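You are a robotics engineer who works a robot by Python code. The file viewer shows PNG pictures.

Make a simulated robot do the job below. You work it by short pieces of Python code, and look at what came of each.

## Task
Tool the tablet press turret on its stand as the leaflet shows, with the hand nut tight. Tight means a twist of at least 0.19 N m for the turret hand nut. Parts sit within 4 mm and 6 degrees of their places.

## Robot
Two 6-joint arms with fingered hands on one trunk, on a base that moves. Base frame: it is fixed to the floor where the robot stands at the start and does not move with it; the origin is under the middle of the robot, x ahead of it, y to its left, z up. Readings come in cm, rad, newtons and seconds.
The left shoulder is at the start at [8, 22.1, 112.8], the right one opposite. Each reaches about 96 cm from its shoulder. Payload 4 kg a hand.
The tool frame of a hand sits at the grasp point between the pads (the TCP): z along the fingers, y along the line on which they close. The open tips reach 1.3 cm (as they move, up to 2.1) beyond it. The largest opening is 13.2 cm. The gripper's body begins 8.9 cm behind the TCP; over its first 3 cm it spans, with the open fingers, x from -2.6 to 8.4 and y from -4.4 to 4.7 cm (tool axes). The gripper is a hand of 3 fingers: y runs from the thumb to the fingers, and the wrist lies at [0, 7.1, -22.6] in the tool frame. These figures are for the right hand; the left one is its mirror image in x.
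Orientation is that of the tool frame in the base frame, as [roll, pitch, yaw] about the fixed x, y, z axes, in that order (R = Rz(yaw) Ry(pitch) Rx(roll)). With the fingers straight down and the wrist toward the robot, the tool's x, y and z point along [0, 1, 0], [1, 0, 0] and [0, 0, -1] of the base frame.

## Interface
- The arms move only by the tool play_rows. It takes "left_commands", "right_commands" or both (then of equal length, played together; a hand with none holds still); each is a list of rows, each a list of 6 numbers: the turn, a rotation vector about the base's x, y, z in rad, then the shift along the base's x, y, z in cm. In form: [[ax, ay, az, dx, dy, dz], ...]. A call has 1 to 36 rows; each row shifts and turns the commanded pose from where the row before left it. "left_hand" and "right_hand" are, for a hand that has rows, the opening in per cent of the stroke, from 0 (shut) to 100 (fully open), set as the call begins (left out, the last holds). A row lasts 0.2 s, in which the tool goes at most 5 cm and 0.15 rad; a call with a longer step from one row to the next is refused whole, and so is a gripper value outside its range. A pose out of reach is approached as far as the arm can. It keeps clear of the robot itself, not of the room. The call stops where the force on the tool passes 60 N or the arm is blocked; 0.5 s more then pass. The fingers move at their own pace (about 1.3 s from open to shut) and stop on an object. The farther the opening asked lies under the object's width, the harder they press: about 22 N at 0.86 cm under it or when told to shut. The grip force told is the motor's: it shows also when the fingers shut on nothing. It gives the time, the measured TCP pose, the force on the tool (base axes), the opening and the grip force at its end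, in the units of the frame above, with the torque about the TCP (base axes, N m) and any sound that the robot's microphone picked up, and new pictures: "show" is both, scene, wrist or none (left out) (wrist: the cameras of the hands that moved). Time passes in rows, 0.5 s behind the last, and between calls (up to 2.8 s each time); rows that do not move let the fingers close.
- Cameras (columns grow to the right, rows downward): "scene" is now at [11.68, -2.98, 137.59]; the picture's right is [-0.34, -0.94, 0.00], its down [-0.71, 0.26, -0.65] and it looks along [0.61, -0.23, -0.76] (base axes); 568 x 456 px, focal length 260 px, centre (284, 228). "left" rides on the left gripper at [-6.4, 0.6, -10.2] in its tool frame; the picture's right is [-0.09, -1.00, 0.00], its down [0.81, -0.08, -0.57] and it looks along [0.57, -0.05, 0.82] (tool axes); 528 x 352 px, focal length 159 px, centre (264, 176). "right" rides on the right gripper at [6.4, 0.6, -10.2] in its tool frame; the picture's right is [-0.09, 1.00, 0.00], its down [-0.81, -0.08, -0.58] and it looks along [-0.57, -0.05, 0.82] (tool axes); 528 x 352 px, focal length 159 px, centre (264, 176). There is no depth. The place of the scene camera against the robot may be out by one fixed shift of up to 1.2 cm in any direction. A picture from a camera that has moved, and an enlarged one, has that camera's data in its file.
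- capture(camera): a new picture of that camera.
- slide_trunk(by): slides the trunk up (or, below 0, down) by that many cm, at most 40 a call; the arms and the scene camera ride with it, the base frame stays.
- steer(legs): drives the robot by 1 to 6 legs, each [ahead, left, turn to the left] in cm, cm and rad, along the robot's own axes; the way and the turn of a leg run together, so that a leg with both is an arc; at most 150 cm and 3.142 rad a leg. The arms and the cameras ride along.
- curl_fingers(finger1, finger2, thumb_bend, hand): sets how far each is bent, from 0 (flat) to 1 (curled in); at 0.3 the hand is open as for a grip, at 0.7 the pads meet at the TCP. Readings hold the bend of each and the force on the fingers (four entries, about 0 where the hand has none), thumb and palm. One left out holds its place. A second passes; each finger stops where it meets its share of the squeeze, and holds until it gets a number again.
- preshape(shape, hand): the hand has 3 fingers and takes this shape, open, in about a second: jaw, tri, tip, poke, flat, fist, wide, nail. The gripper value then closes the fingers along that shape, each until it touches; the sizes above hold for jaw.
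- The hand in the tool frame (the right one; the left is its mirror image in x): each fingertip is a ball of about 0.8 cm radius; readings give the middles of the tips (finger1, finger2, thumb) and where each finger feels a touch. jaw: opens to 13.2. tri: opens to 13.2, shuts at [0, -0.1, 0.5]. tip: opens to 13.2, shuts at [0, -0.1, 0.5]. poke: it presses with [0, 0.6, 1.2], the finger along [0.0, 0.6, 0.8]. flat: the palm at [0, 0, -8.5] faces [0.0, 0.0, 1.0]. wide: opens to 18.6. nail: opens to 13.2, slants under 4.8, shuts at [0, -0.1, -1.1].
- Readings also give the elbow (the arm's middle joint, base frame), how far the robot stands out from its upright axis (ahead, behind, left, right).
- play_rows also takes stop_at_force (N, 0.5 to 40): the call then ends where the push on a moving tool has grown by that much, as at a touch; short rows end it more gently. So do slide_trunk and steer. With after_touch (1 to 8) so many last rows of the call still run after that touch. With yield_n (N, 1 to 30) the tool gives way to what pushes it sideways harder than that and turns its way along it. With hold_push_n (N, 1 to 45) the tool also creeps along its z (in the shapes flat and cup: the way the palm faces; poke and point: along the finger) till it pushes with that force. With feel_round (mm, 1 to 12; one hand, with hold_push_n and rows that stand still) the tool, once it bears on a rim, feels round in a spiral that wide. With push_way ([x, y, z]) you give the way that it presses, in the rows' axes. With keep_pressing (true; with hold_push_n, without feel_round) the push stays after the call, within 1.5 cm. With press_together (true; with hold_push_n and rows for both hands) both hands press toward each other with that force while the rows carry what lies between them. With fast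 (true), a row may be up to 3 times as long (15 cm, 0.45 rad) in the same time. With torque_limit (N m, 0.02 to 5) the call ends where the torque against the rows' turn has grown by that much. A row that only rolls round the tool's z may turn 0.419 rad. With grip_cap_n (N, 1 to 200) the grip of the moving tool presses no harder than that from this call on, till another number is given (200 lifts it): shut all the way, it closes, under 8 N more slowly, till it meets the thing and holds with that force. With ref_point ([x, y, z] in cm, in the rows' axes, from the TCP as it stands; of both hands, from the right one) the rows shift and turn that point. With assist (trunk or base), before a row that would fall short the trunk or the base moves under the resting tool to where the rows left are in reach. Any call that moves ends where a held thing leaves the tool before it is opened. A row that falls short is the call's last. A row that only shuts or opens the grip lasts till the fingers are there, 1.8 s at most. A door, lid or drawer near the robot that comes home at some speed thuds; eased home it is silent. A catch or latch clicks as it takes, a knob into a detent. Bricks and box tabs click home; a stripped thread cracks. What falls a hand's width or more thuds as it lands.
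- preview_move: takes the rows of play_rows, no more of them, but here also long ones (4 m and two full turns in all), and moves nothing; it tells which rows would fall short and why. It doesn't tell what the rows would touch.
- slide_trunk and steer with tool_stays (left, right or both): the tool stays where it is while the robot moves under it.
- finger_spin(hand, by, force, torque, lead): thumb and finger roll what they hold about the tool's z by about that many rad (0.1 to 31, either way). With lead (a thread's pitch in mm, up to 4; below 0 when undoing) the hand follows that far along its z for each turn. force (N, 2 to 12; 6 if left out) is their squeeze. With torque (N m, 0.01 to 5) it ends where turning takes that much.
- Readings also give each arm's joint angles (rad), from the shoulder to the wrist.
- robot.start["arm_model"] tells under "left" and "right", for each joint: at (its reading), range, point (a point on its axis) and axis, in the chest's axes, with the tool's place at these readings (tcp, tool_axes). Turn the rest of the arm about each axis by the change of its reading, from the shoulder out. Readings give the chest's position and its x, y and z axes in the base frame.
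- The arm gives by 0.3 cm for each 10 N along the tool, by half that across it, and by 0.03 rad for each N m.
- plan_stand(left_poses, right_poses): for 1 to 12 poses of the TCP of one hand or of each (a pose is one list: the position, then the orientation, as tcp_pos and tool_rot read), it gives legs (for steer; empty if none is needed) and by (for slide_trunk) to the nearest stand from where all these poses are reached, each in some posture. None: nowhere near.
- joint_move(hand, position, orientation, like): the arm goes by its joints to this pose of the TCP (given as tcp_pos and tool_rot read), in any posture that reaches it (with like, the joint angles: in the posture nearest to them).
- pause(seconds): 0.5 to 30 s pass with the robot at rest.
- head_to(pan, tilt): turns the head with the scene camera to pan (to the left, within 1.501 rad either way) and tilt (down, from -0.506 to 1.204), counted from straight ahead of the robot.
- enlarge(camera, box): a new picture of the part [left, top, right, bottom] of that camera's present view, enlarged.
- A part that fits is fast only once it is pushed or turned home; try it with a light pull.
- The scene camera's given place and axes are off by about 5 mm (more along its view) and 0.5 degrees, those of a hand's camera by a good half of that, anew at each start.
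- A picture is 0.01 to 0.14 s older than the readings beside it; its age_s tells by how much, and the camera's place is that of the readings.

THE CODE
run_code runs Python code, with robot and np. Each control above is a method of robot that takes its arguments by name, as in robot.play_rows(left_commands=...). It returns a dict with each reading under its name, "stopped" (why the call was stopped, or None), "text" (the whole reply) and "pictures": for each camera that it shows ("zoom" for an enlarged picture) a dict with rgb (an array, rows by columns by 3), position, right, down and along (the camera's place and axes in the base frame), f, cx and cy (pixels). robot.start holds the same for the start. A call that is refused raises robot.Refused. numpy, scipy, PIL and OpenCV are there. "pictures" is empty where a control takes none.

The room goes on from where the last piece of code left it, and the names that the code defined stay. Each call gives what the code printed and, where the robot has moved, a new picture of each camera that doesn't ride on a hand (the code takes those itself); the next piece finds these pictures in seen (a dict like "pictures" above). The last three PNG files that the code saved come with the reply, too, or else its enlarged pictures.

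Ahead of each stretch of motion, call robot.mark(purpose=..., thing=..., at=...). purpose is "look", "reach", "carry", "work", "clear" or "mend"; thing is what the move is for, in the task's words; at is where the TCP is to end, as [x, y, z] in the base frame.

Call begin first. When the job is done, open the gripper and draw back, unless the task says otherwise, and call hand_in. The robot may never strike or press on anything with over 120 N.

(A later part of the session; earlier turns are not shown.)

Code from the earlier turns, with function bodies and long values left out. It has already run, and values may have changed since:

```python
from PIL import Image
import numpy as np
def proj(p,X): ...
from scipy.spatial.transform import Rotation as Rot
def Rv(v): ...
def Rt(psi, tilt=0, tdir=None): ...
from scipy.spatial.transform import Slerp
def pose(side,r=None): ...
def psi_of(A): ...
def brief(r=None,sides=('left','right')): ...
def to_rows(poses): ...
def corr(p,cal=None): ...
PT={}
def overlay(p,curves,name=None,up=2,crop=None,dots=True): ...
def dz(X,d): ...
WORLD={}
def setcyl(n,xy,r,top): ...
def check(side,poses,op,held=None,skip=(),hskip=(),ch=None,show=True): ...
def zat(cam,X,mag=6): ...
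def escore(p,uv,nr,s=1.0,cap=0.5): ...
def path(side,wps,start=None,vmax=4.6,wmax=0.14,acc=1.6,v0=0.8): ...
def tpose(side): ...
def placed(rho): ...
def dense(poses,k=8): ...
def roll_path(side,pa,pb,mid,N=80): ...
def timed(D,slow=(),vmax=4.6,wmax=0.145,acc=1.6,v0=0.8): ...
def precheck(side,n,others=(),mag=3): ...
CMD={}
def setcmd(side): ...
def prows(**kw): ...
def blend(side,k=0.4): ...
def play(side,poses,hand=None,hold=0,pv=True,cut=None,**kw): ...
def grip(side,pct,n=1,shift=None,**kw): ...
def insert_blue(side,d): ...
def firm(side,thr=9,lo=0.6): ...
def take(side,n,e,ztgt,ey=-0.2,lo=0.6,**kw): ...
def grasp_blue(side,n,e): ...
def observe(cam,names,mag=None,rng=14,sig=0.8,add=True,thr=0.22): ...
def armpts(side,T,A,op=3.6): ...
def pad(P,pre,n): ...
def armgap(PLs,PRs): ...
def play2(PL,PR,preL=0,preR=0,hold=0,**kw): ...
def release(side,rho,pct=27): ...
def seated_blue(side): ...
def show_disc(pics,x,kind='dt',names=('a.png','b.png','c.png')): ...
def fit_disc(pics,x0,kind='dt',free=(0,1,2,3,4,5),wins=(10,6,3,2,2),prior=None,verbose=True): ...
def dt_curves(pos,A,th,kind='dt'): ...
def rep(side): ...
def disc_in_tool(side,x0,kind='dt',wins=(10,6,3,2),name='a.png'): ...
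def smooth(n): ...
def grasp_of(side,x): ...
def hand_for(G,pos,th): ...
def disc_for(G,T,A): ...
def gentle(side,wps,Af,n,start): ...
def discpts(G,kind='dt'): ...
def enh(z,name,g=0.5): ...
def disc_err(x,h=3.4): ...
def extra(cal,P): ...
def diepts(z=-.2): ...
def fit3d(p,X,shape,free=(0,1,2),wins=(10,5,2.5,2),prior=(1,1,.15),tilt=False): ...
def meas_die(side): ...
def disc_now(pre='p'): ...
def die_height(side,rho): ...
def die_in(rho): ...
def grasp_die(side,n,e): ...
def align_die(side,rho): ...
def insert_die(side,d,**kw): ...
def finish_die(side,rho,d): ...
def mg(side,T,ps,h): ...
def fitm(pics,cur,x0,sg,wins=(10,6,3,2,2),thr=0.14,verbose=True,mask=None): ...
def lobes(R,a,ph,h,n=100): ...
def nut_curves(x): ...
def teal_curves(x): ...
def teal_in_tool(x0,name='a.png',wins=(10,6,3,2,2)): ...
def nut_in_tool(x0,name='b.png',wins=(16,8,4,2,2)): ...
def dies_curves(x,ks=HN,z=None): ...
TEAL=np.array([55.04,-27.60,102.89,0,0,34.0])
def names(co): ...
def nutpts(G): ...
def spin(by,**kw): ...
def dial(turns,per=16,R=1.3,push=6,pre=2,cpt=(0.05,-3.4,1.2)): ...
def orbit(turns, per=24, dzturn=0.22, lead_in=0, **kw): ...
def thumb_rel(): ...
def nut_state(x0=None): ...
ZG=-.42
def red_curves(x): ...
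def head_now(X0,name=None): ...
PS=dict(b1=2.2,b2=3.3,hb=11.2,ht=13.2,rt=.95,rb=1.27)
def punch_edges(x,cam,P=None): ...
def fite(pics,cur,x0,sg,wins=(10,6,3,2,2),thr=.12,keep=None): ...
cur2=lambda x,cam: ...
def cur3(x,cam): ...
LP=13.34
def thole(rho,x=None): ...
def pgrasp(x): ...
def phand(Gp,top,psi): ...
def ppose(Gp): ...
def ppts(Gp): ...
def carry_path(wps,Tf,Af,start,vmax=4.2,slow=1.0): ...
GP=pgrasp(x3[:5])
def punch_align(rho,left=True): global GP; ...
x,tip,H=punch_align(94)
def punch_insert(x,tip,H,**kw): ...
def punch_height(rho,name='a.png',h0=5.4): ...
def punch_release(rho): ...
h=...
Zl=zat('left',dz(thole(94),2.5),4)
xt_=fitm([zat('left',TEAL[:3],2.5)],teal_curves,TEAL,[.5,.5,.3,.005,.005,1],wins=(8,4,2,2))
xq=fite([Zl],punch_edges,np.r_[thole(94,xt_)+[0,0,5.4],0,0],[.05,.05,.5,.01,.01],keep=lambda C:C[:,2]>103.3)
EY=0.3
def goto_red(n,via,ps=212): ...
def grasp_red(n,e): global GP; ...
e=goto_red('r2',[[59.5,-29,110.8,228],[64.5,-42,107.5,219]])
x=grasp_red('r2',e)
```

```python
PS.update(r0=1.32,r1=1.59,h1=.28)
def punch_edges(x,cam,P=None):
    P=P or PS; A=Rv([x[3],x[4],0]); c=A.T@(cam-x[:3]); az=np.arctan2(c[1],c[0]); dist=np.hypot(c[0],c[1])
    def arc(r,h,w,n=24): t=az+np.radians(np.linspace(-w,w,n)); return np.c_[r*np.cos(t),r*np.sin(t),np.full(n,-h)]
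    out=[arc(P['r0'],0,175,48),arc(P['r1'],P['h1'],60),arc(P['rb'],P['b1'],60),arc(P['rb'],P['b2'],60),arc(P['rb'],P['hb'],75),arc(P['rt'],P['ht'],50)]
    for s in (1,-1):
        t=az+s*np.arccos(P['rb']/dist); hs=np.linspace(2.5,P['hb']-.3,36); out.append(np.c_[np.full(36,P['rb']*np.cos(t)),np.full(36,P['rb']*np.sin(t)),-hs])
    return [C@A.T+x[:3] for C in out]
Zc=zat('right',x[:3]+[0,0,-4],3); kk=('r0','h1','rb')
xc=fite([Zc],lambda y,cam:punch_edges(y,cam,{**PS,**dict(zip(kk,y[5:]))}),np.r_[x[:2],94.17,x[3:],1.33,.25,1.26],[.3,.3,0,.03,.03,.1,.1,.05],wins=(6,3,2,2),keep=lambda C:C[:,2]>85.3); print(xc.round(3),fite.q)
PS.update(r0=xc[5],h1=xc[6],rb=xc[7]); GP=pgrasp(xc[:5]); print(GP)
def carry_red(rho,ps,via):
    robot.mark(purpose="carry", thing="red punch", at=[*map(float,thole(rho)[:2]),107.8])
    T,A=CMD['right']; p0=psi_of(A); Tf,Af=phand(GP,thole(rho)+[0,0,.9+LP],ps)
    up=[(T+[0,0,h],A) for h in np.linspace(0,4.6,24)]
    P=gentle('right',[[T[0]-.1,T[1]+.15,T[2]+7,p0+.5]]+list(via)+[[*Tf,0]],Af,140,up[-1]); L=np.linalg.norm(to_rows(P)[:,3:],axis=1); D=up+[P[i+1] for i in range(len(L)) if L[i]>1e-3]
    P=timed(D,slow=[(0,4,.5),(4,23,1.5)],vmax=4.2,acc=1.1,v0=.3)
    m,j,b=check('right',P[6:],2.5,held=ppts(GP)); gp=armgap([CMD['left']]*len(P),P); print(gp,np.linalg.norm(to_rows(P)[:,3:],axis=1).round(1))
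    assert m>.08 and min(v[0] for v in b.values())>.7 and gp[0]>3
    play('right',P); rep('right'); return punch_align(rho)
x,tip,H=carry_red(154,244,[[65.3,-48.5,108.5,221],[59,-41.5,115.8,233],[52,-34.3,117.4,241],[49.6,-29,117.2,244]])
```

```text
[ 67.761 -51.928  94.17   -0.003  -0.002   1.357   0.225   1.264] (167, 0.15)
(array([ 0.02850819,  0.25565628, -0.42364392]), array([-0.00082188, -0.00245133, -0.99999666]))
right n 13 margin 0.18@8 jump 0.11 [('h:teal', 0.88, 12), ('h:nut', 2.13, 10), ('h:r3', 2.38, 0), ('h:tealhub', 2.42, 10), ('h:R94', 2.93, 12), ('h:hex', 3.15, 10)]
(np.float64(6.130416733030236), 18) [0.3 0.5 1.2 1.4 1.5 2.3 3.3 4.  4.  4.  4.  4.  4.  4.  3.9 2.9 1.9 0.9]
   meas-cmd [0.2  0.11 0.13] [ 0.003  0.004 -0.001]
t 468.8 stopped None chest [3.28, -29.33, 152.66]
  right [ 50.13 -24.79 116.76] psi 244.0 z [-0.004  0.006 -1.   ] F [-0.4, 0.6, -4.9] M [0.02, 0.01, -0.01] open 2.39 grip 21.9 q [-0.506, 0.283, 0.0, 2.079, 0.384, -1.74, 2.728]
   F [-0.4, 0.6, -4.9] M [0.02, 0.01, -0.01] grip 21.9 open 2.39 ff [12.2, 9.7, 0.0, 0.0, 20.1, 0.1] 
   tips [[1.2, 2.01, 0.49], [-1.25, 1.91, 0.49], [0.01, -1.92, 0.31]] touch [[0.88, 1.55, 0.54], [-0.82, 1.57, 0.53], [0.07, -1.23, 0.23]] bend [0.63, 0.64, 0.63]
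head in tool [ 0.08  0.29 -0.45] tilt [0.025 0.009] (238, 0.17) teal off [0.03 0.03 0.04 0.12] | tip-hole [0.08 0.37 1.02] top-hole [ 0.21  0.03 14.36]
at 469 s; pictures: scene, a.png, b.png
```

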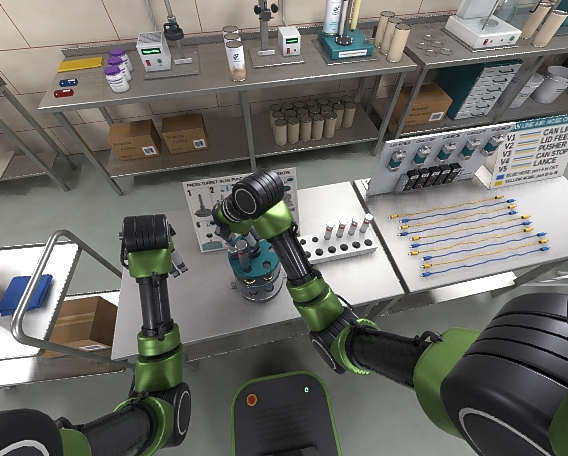

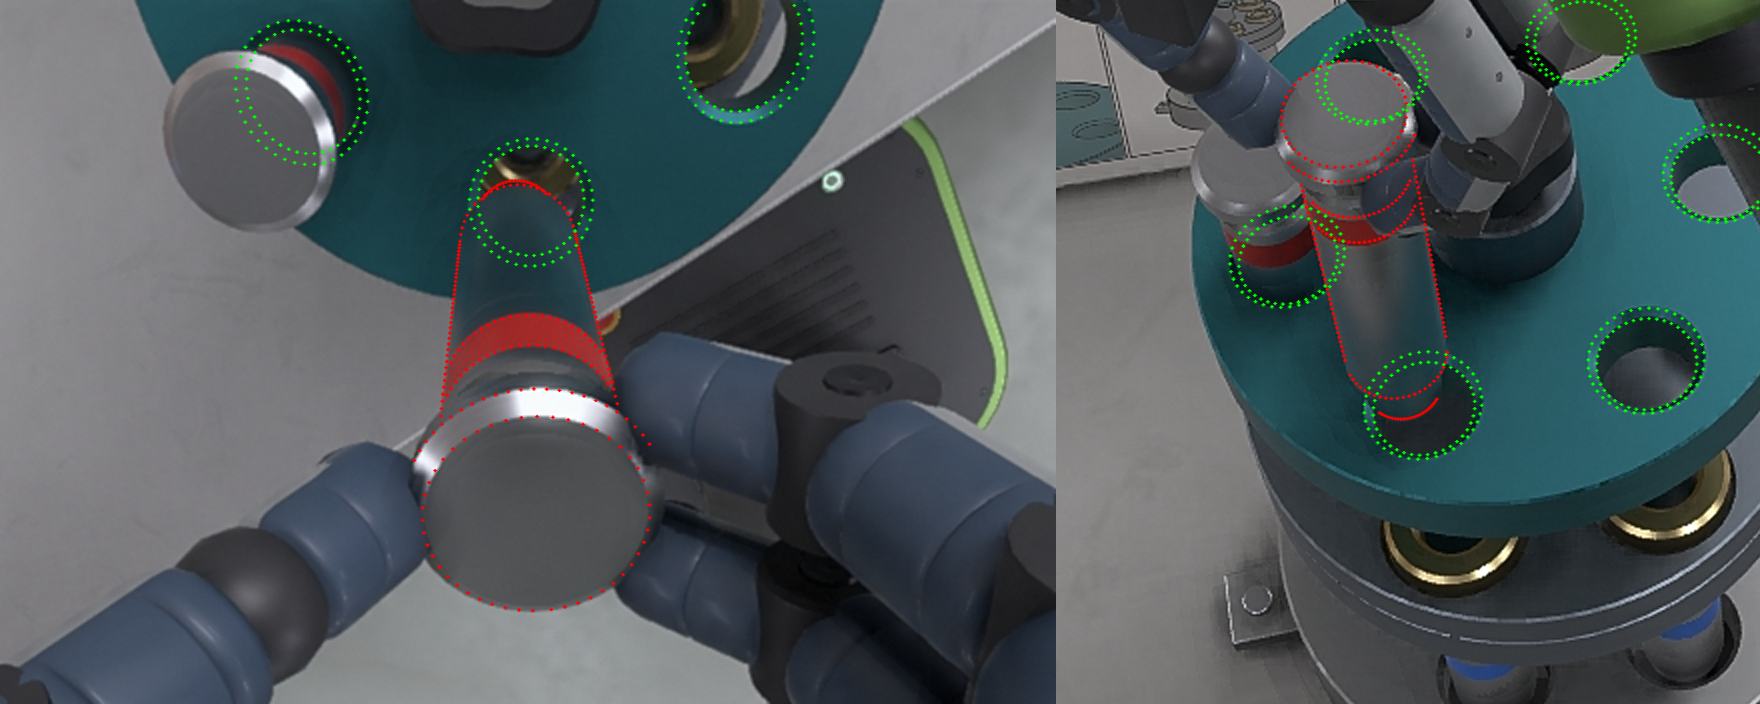

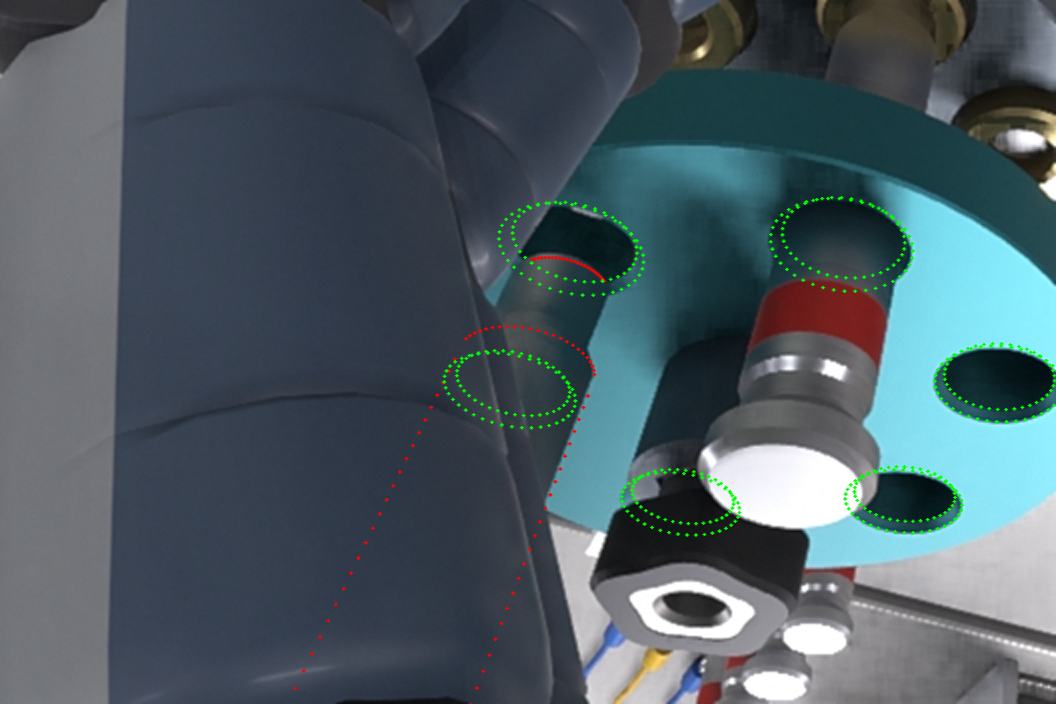

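```python
print(GP)
r=punch_insert(x,tip,H); x,h=punch_height(154)
if h<5.75: x,h=punch_release(154); rep('right')
Zs=zat('scene',dz(thole(154),-2),6); overlay(Zs,[],'b.png',up=2,crop=(dz(thole(154),-2),400))
```

```text
(array([ 0.07681785,  0.28795946, -0.44741977]), array([ 0.01308583,  0.01490687, -0.99980325]))
t 474.5 stopped stopped in row 27 (right hand): the force on the tool changed by as much as was asked; the commanded pose now lies on the row's line, as far along as the tool got chest [3.25, -29.34, 152.65]
  right [ 49.89 -24.84 107.85] psi 244.1 z [ 0.006 -0.025 -1.   ] F [0.2, -0.3, -2.8] M [0.0, -0.04, 0.01] open 2.38 grip 21.7 q [-0.522, 0.155, 0.0, 1.958, 0.346, -1.517, 2.635]
   F [0.2, -0.3, -2.8] M [0.0, -0.04, 0.01] grip 21.7 open 2.38 ff [12.6, 10.5, 0.0, 0.1, 21.0, 0.1] 
   tips [[1.19, 2.1, 0.59], [-1.25, 1.91, 0.49], [0.02, -1.77, 0.35]] touch [[0.9, 1.53, 0.47], [-0.82, 1.52, 0.5], [0.13, -1.32, 0.34]] bend [0.62, 0.63, 0.63]
  rows 27 went down 8.98 of 9.01 None
top over plate 5.35 (score 0.42) head in tool [ 0.05  0.16 -0.32]
   meas-cmd [ 0.1  -0.11  0.07] [-0.001  0.     0.   ]
t 475.4 stopped None chest [3.29, -29.33, 152.62]
  right [ 49.9  -25.05 107.86] psi 244.0 z [ 0.007 -0.023 -1.   ] F [-0.8, -0.2, 0.4] M [-0.01, -0.03, 0.06] open 3.68 grip 0.1 q [-0.52, 0.15, 0.0, 1.962, 0.347, -1.517, 2.632]
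  tips [[1.23, 2.61, 0.46], [-1.25, 2.59, 0.42], [0.01, -2.56, 0.31]] ff [0.0, 0.0, 0.0, 0.0, 0.0, 0.0]
top over plate 5.50 (score 0.58) head in tool [ 0.03  0.   -0.52]
   F [-0.8, -0.2, 0.4] M [-0.01, -0.03, 0.06] grip 0.1 open 3.68 ff [0.0, 0.0, 0.0, 0.0, 0.0, 0.0] 
   tips [[1.23, 2.61, 0.46], [-1.25, 2.59, 0.42], [0.01, -2.56, 0.31]] touch None bend [0.59, 0.59, 0.59]
at 475 s; pictures: scene, a.png, b.png
```

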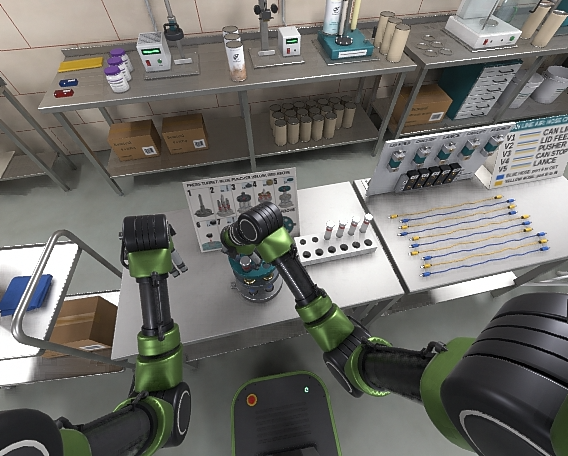

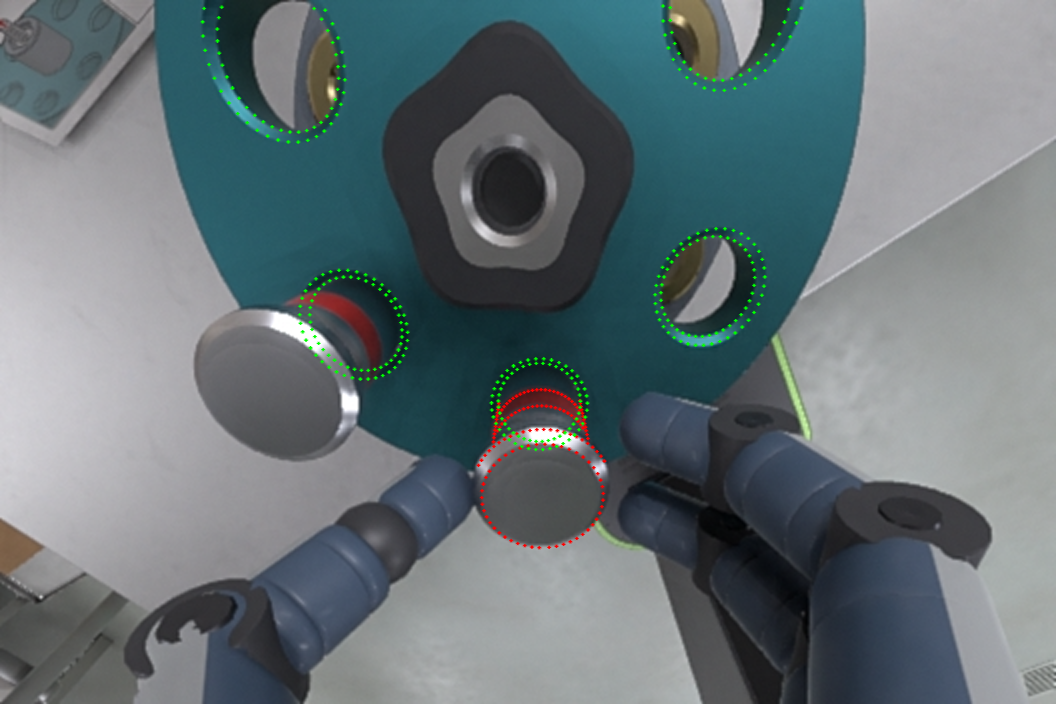

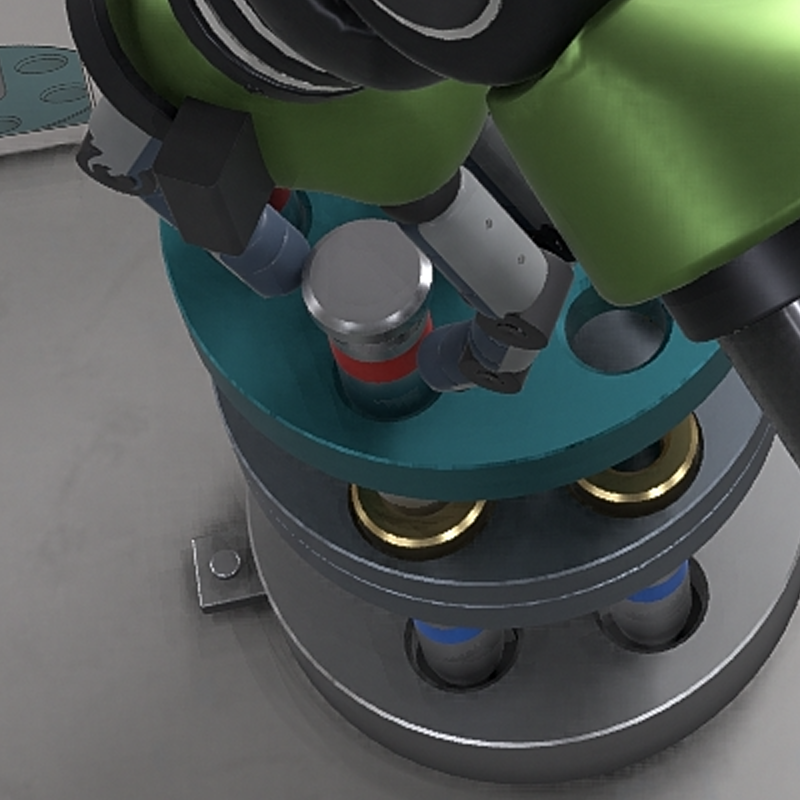

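```python
def punch_release(rho):
    robot.mark(purpose="clear", thing="red punch", at=[*map(float,thole(rho)[:2]),110.5])
    r=grip('right',29,n=1); x,h=punch_height(rho); setcyl('R%d'%rho,thole(rho),1.6,102.89+h); return x,h
def goto_red(n,via,ps=212,xh=None):
    X=PT[n]; tgt=X-Rt(ps)@np.array([0,EY,ZG]); T,A=CMD['right']; p0=psi_of(A)
    Tn,An=tpose('right'); eh=An.T@(xh[:3]-Tn); o=An@np.array([0,eh[1]-.2,0])
    robot.mark(purpose="reach", thing="red punch", at=[*map(float,tgt)])
    W=[[T[0]+o[0],T[1]+o[1],T[2]+.7,p0,1.0],[T[0]+o[0],T[1]+o[1],110.5,p0,1.5]]+via+[[tgt[0]-.3,tgt[1]+1,101.5,ps+1],[tgt[0],tgt[1],97.3,ps,2.5]]
    P=path('right',W,start=CMD['right']); m,j,b=check('right',P[3:],3.7); assert m>.08 and min(v[0] for v in b.values())>.7
    play('right',P); e=precheck('right',n,mag=3)
    T,A=CMD['right']; dR=A@np.array([e[0]*.7,(e[1]-EY)*.7,e[2]-ZG]); print(dR.round(2)); assert np.hypot(*dR[:2])<.8
    P=path('right',[[*(T+dR*[1,1,.4]),ps,1.0],[*(T+dR),ps,.9]],start=CMD['right']); check('right',P,5.0,skip=(n,))
    play('right',P,hand=38); return precheck('right',n,mag=2.5)
e=goto_red('r3',[[55,-32,111,235],[63.5,-46,108,220]],xh=x)
x=grasp_red('r3',e)
```

```text
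right n 12 margin 0.35@0 jump 0.11 [('R154', 1.34, 0), ('R94', 1.62, 0), ('nut', 1.66, 1), ('r3', 2.15, 11), ('r4', 2.44, 11), ('thread', 2.77, 1)]
   meas-cmd [-0.1  -0.01 -0.12] [-0.003 -0.002 -0.003]
t 479.5 stopped None chest [3.4, -29.46, 152.63]
  right [ 68.36 -57.01  97.25] psi 211.9 z [-0.    -0.005 -1.   ] F [-0.3, 0.3, 0.1] M [-0.01, 0.04, 0.0] open 3.79 grip 0.1 q [0.187, 0.375, 0.0, 1.328, 0.482, -1.187, 2.34]
tcp [ 68.23 -57.04  97.18] r3 in tool [0.04 0.31 3.02] [[1.16, 2.63, 0.41], [-1.25, 2.59, 0.42], [0.03, -2.79, 0.35]]
[ 0.01 -0.03 -3.44]
right n 5 margin 0.66@0 jump 0.03 [('r4', 0.92, 4), ('r5', 5.47, 4), ('rack', 8.17, 4), ('leaf', 8.49, 4), ('r6', 10.28, 4), ('table', 12.21, 4)]
   meas-cmd [ 0.16 -0.08  0.26] [-0.004 -0.001 -0.001]
t 480.7 stopped None chest [3.41, -29.46, 152.63]
  right [ 68.47 -57.2   94.08] psi 211.9 z [-0.    -0.005 -1.   ] F [0.3, 0.2, -0.6] M [0.01, -0.01, 0.04] open 5.01 grip 0.2 q [0.188, 0.386, 0.0, 1.22, 0.504, -1.101, 2.286]
tcp [ 68.47 -57.15  94.07] r3 in tool [-0.24  0.4  -0.09] [[1.12, 3.28, 0.48], [-1.13, 3.34, 0.49], [-0.09, -3.41, 0.36]]
   meas-cmd [ 0.09 -0.04 -0.05] [-0.001 -0.003 -0.003]
t 483.3 stopped None chest [3.42, -29.44, 152.7]
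  right [ 68.38 -57.03  93.52] psi 211.9 z [-0.001 -0.003 -1.   ] F [-0.4, 0.4, -1.4] M [0.04, -0.02, -0.03] open 2.46 grip 15.4 q [0.187, 0.379, 0.0, 1.216, 0.506, -1.091, 2.285]
  tips [[1.15, 2.24, 0.39], [-1.23, 2.16, 0.54], [-0.02, -1.69, 0.3]] ff [8.5, 6.7, 0.0, 0.1, 14.7, 0.1]
head in tool [ 0.04  0.47 -0.69] axis [ 0.     0.003 -1.   ] (176, 0.15)
at 483 s; pictures: scene, a.png, b.png
```

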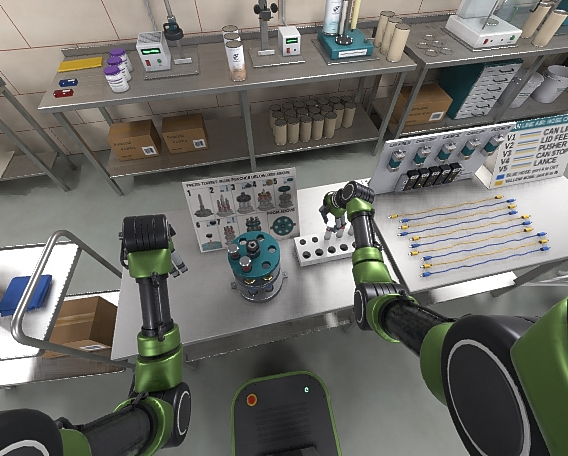

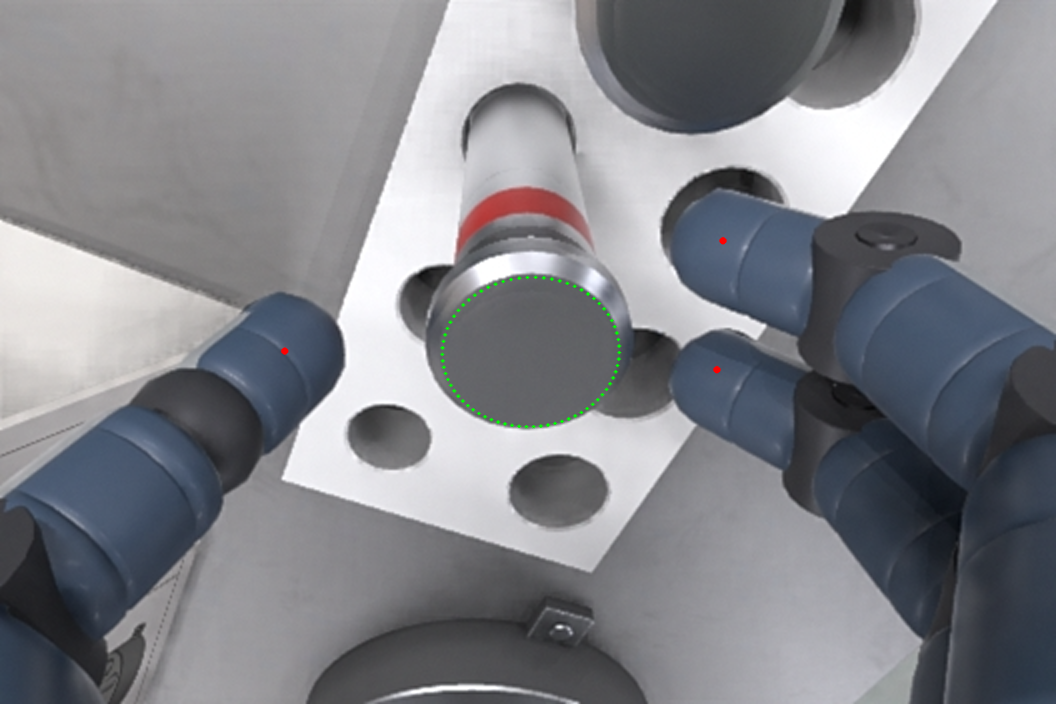

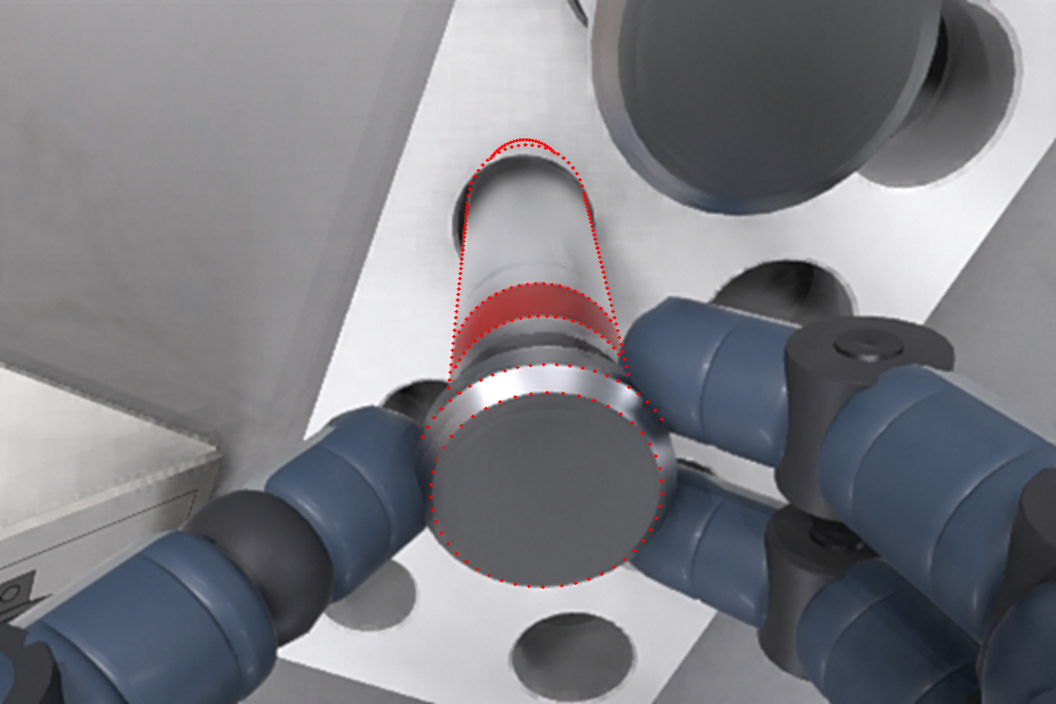

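```python
def lean(Gp,d=(.005,.016,0)):
    n=Gp[1]+np.array(d); return (Gp[0],n/np.linalg.norm(n))
GP=lean(GP)
x,tip,H=carry_red(34,260,[[67.3,-53,108.5,222],[65,-43,115.6,238],[62.5,-33,117.3,253],[61,-28,117,258]])
print(GP)
ok=np.hypot(*(tip-H)[:2])<.6 and .5<tip[2]-H[2]<1.5 and fite.q[1]<.3
```

```text
right n 13 margin 0.21@8 jump 0.11 [('h:teal', 0.88, 12), ('h:nut', 2.14, 10), ('h:tealhub', 2.39, 10), ('h:r4', 2.63, 0), ('h:R94', 2.93, 12), ('h:hex', 3.16, 10)]
(np.float64(10.378097860721901), 18) [0.3 0.5 1.2 1.4 1.5 2.3 3.3 4.  4.  4.  4.  4.  4.  4.  3.9 3.  2.  0.9]
   meas-cmd [0.24 0.11 0.01] [ 0.002  0.007 -0.004]
t 488.1 stopped None chest [3.45, -29.31, 152.71]
  right [ 60.14 -23.85 116.46] psi 259.7 z [-0.005 -0.018 -1.   ] F [-0.5, -0.3, -5.7] M [0.02, 0.02, 0.02] open 1.84 grip 21.6 q [-0.41, 0.524, 0.0, 1.677, 0.557, -1.744, 2.395]
   F [-0.5, -0.3, -5.7] M [0.02, 0.02, 0.02] grip 21.6 open 1.84 ff [11.8, 8.7, 0.0, 0.1, 17.3, 0.0] 
   tips [[1.18, 1.77, 0.41], [-1.21, 1.56, 0.4], [-0.01, -1.33, 0.21]] touch [[0.94, 1.58, 0.37], [-0.71, 1.53, 0.42], [0.14, -0.77, 0.01]] bend [0.65, 0.66, 0.66]
head in tool [ 0.15  0.44 -1.16] tilt [0.024 0.004] (155, 0.38) teal off [-0.02 -0.09  0.06  0.51] | tip-hole [0.35 0.49 1.37] top-hole [ 0.41  0.17 14.71]
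(array([ 0.15458855,  0.44291883, -1.15989175]), array([ 0.00679359,  0.04083493, -0.99914281]))
at 488 s; pictures: scene, a.png, b.png
```

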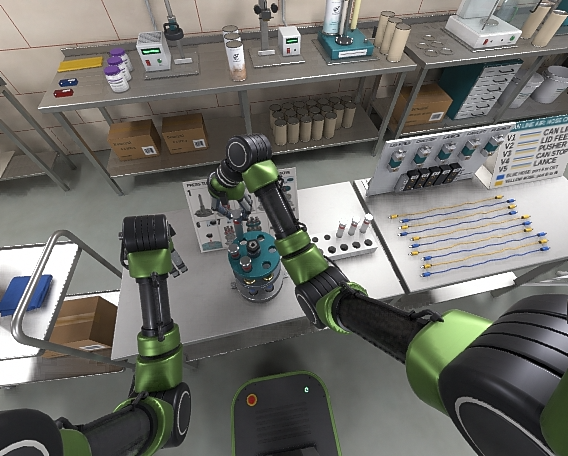

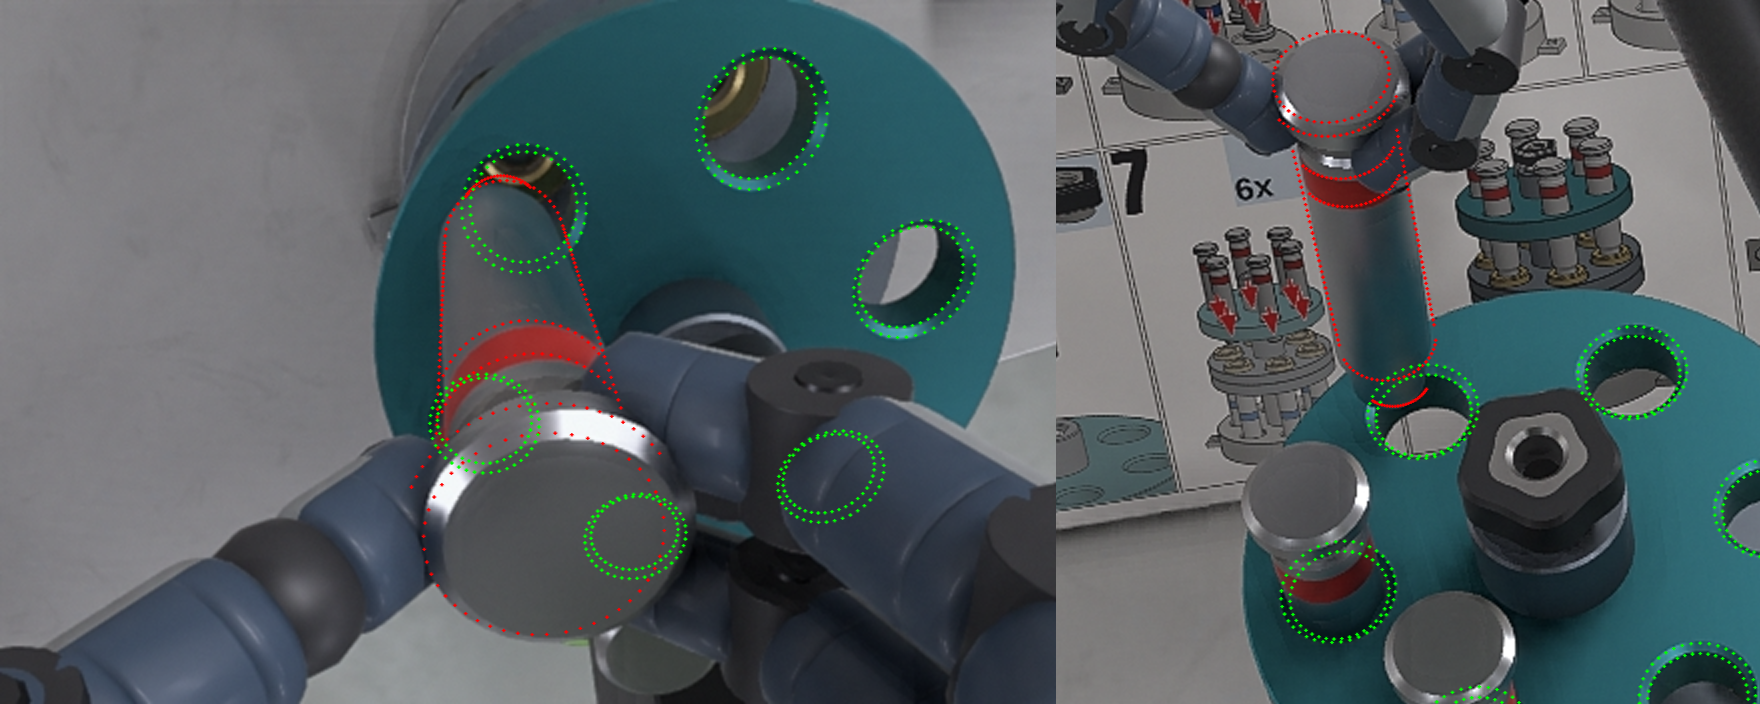

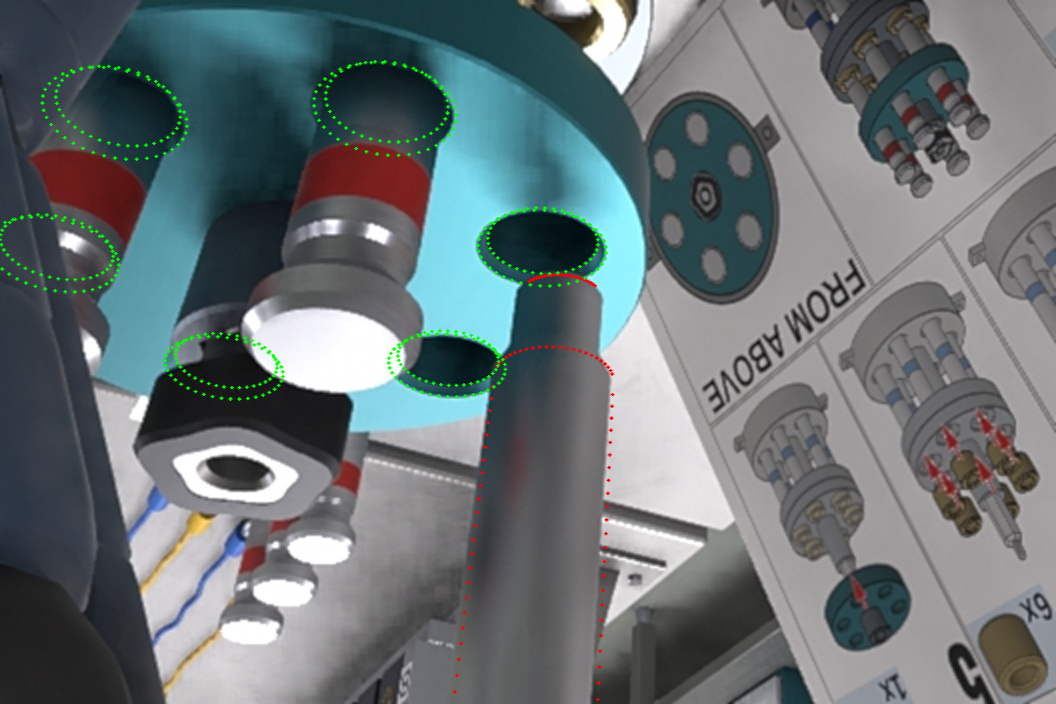

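```python
def escore_model(Z,Cs,w=1.0):
    pc=corr(Z); uvs=[proj(pc,C) for C in Cs]; g_=np.concatenate([np.gradient(u,axis=0) for u in uvs]); uv=np.concatenate(uvs); nr=np.c_[g_[:,1],-g_[:,0]]; nr/=np.linalg.norm(nr,axis=1,keepdims=True)+1e-9
    return escore(Z,uv[None]+np.array([-w,0,w])[:,None,None]*nr[None],nr[None],1.0).max(0).mean()
def punch_align(rho,left=True):
    global GP
    x0=ppose(GP); T,A=tpose('right')
    Zt_=zat('right',thole(rho)*.6+TEAL[:3]*.4+[0,0,2],2.2); xt_=fitm([Zt_],teal_curves,TEAL,[.5,.5,.3,.004,.004,.03],wins=(7,4,2,2),verbose=False)
    Z=zat('right',x0[:3]+[0,0,-4.5],2.7); cam=corr(Z)['position']; res=[]
    for dzz,dy in ((0,0),(.3,.1),(.6,.2),(0,.2),(-.2,0),(.3,-.1)):
        x=fite([Z],punch_edges,x0+np.r_[A@[0,dy,-dzz],0,0],[.3,.3,.3,.05,.05],wins=(8,4,2,2)); res.append((escore_model(Z,punch_edges(x,cam)),x,fite.q))
    sc,x,q=max(res,key=lambda k:k[0]); punch_align.q=q
    n=Rv([x[3],x[4],0])[:,2]; tip=x[:3]-n*LP; H=thole(rho,xt_); GP=pgrasp(x)
    print('head in tool',GP[0].round(2),'tilt',x[3:5].round(3),q,'sc %.2f'%sc,'teal off',(xt_-TEAL)[[0,1,2,5]].round(2),'| tip-hole',(tip-H).round(2),'top-hole',(x[:3]-H).round(2))
    ims=[overlay(Z,[np.concatenate(punch_edges(x,cam)),np.concatenate(teal_curves(xt_)[:12])],None)]
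    Zs_=zat('scene',thole(rho)+[0,0,5],6); off=TEAL[:3]-xt_[:3]; y=x.copy(); y[:3]+=off
    ims.append(overlay(Zs_,[np.concatenate(punch_edges(y,corr(Zs_)['position'])),np.concatenate(teal_curves(TEAL)[:12])],None,up=2,crop=(thole(rho)+[0,0,5],352)))
    Image.fromarray(np.concatenate(ims,1)).save('a.png')
    if left:
        Zl_=zat('left',thole(rho)+[0,0,2.5],4); overlay(Zl_,[np.concatenate(punch_edges(y,corr(Zl_)['position'])),np.concatenate(teal_curves(TEAL)[:12])],'b.png')
    return x,tip,H
x,tip,H=punch_align(34); print(GP)
Ts,As=phand(GP,thole(34)*[1,1,0]+[0,0,108.27],260); check('right',[(Ts,As)],1.9); check('right',[(Ts,As)],3.8)
for ps in (268,274): Ts,As=phand(GP,thole(34)*[1,1,0]+[0,0,108.27],ps); check('right',[(Ts,As)],3.8)
```

```text
head in tool [ 0.13  0.64 -1.29] tilt [0.054 0.002] (230, 0.16) sc 0.53 teal off [-0.02 -0.09  0.05  0.49] | tip-hole [0.33 0.7  1.52] top-hole [ 0.35 -0.02 14.85]
(array([ 0.12953803,  0.64376813, -1.2936432 ]), array([ 0.00934014,  0.07081105, -0.99744602]))
right n 1 margin 0.44@0 jump 0.00 [('nut', 0.46, 0), ('tealhub', 1.23, 0), ('hex', 1.98, 0), ('thread', 2.25, 0), ('teal', 2.55, 0), ('R94', 2.71, 0)]
right n 1 margin 0.44@0 jump 0.00 [('nut', 0.02, 0), ('tealhub', 0.82, 0), ('hex', 1.51, 0), ('thread', 1.78, 0), ('teal', 2.49, 0), ('R94', 3.27, 0)]
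right n 1 margin 0.38@0 jump 0.00 [('nut', 0.33, 0), ('tealhub', 0.97, 0), ('hex', 1.68, 0), ('thread', 2.03, 0), ('teal', 2.49, 0), ('R94', 2.82, 0)]
right n 1 margin 0.34@0 jump 0.00 [('nut', 0.61, 0), ('tealhub', 1.13, 0), ('hex', 1.86, 0), ('thread', 2.26, 0), ('R94', 2.46, 0), ('teal', 2.49, 0)]
at 488 s; pictures: a.png, b.png
```

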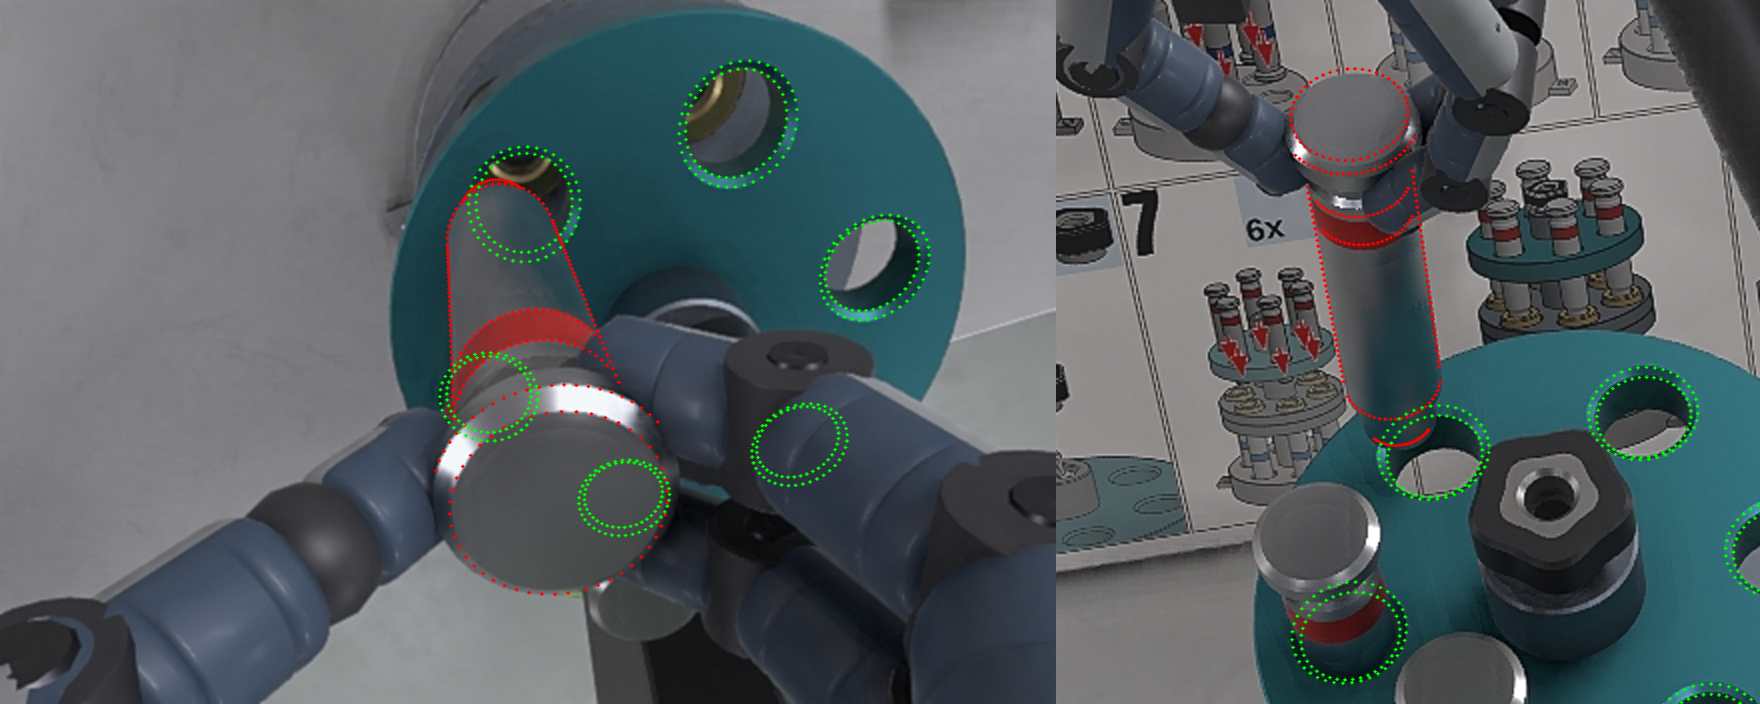

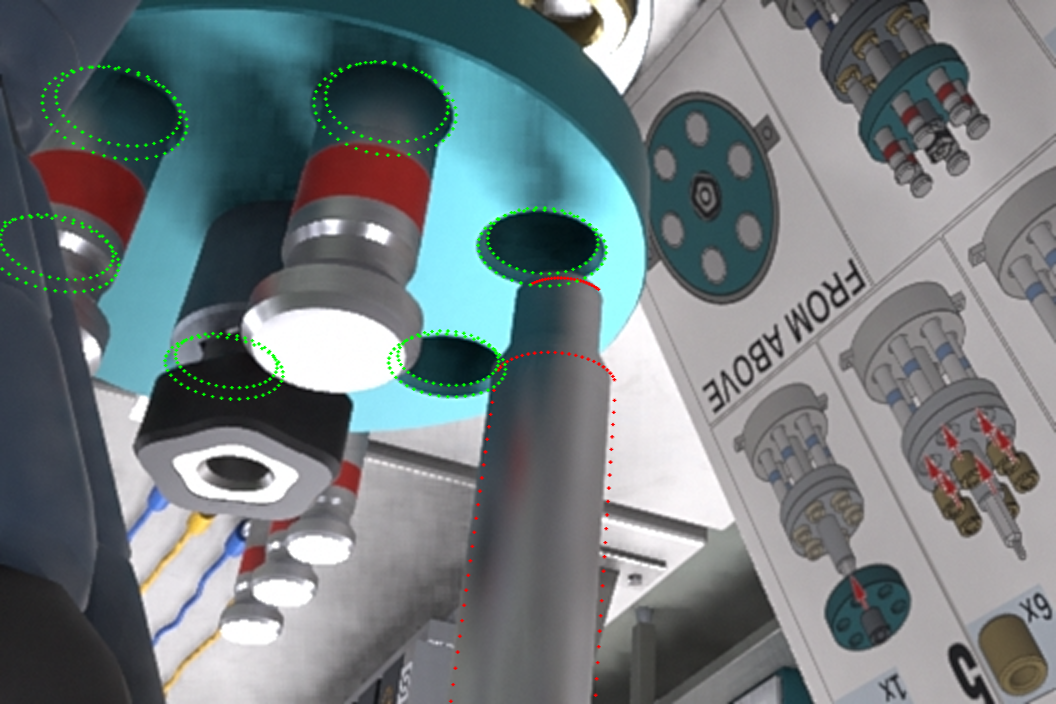

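```python
Tf,Af=phand(GP,H+[0,0,.75+LP],271); T,A=tpose('right'); sl=Slerp([0,1],Rot.from_matrix(np.array([A,Af])))
P=[(T+(Tf-T)*u,sl(u).as_matrix()) for u in (0,.15,.5,.85,1)]; m,j,b=check('right',P,1.9,held=ppts(GP)); assert m>.08
play('right',P); x,tip,H=punch_align(34)
```

```text
right n 5 margin 0.18@4 jump 0.06 [('h:teal', 0.74, 4), ('h:nut', 2.33, 4), ('h:tealhub', 2.46, 4), ('h:R94', 2.91, 4), ('h:hex', 3.24, 4), ('h:thread', 3.88, 4)]
   meas-cmd [-0.1   0.09 -0.07] [ 0.002  0.003 -0.001]
t 489.4 stopped None chest [3.45, -29.31, 152.71]
  right [ 59.47 -23.83 115.5 ] psi 271.1 z [ 0.012 -0.07  -0.997] F [-0.1, -0.6, -5.0] M [0.02, -0.01, 0.03] open 1.84 grip 22.3 q [-0.424, 0.534, 0.0, 1.644, 0.586, -1.833, 2.236]
head in tool [ 0.16  0.64 -1.35] tilt [0.002 0.003] (228, 0.15) sc 0.52 teal off [-0.04 -0.06  0.12  0.  ] | tip-hole [-0.26  0.07  0.74] top-hole [-0.22  0.04 14.08]
at 489 s; pictures: scene, a.png, b.png
```

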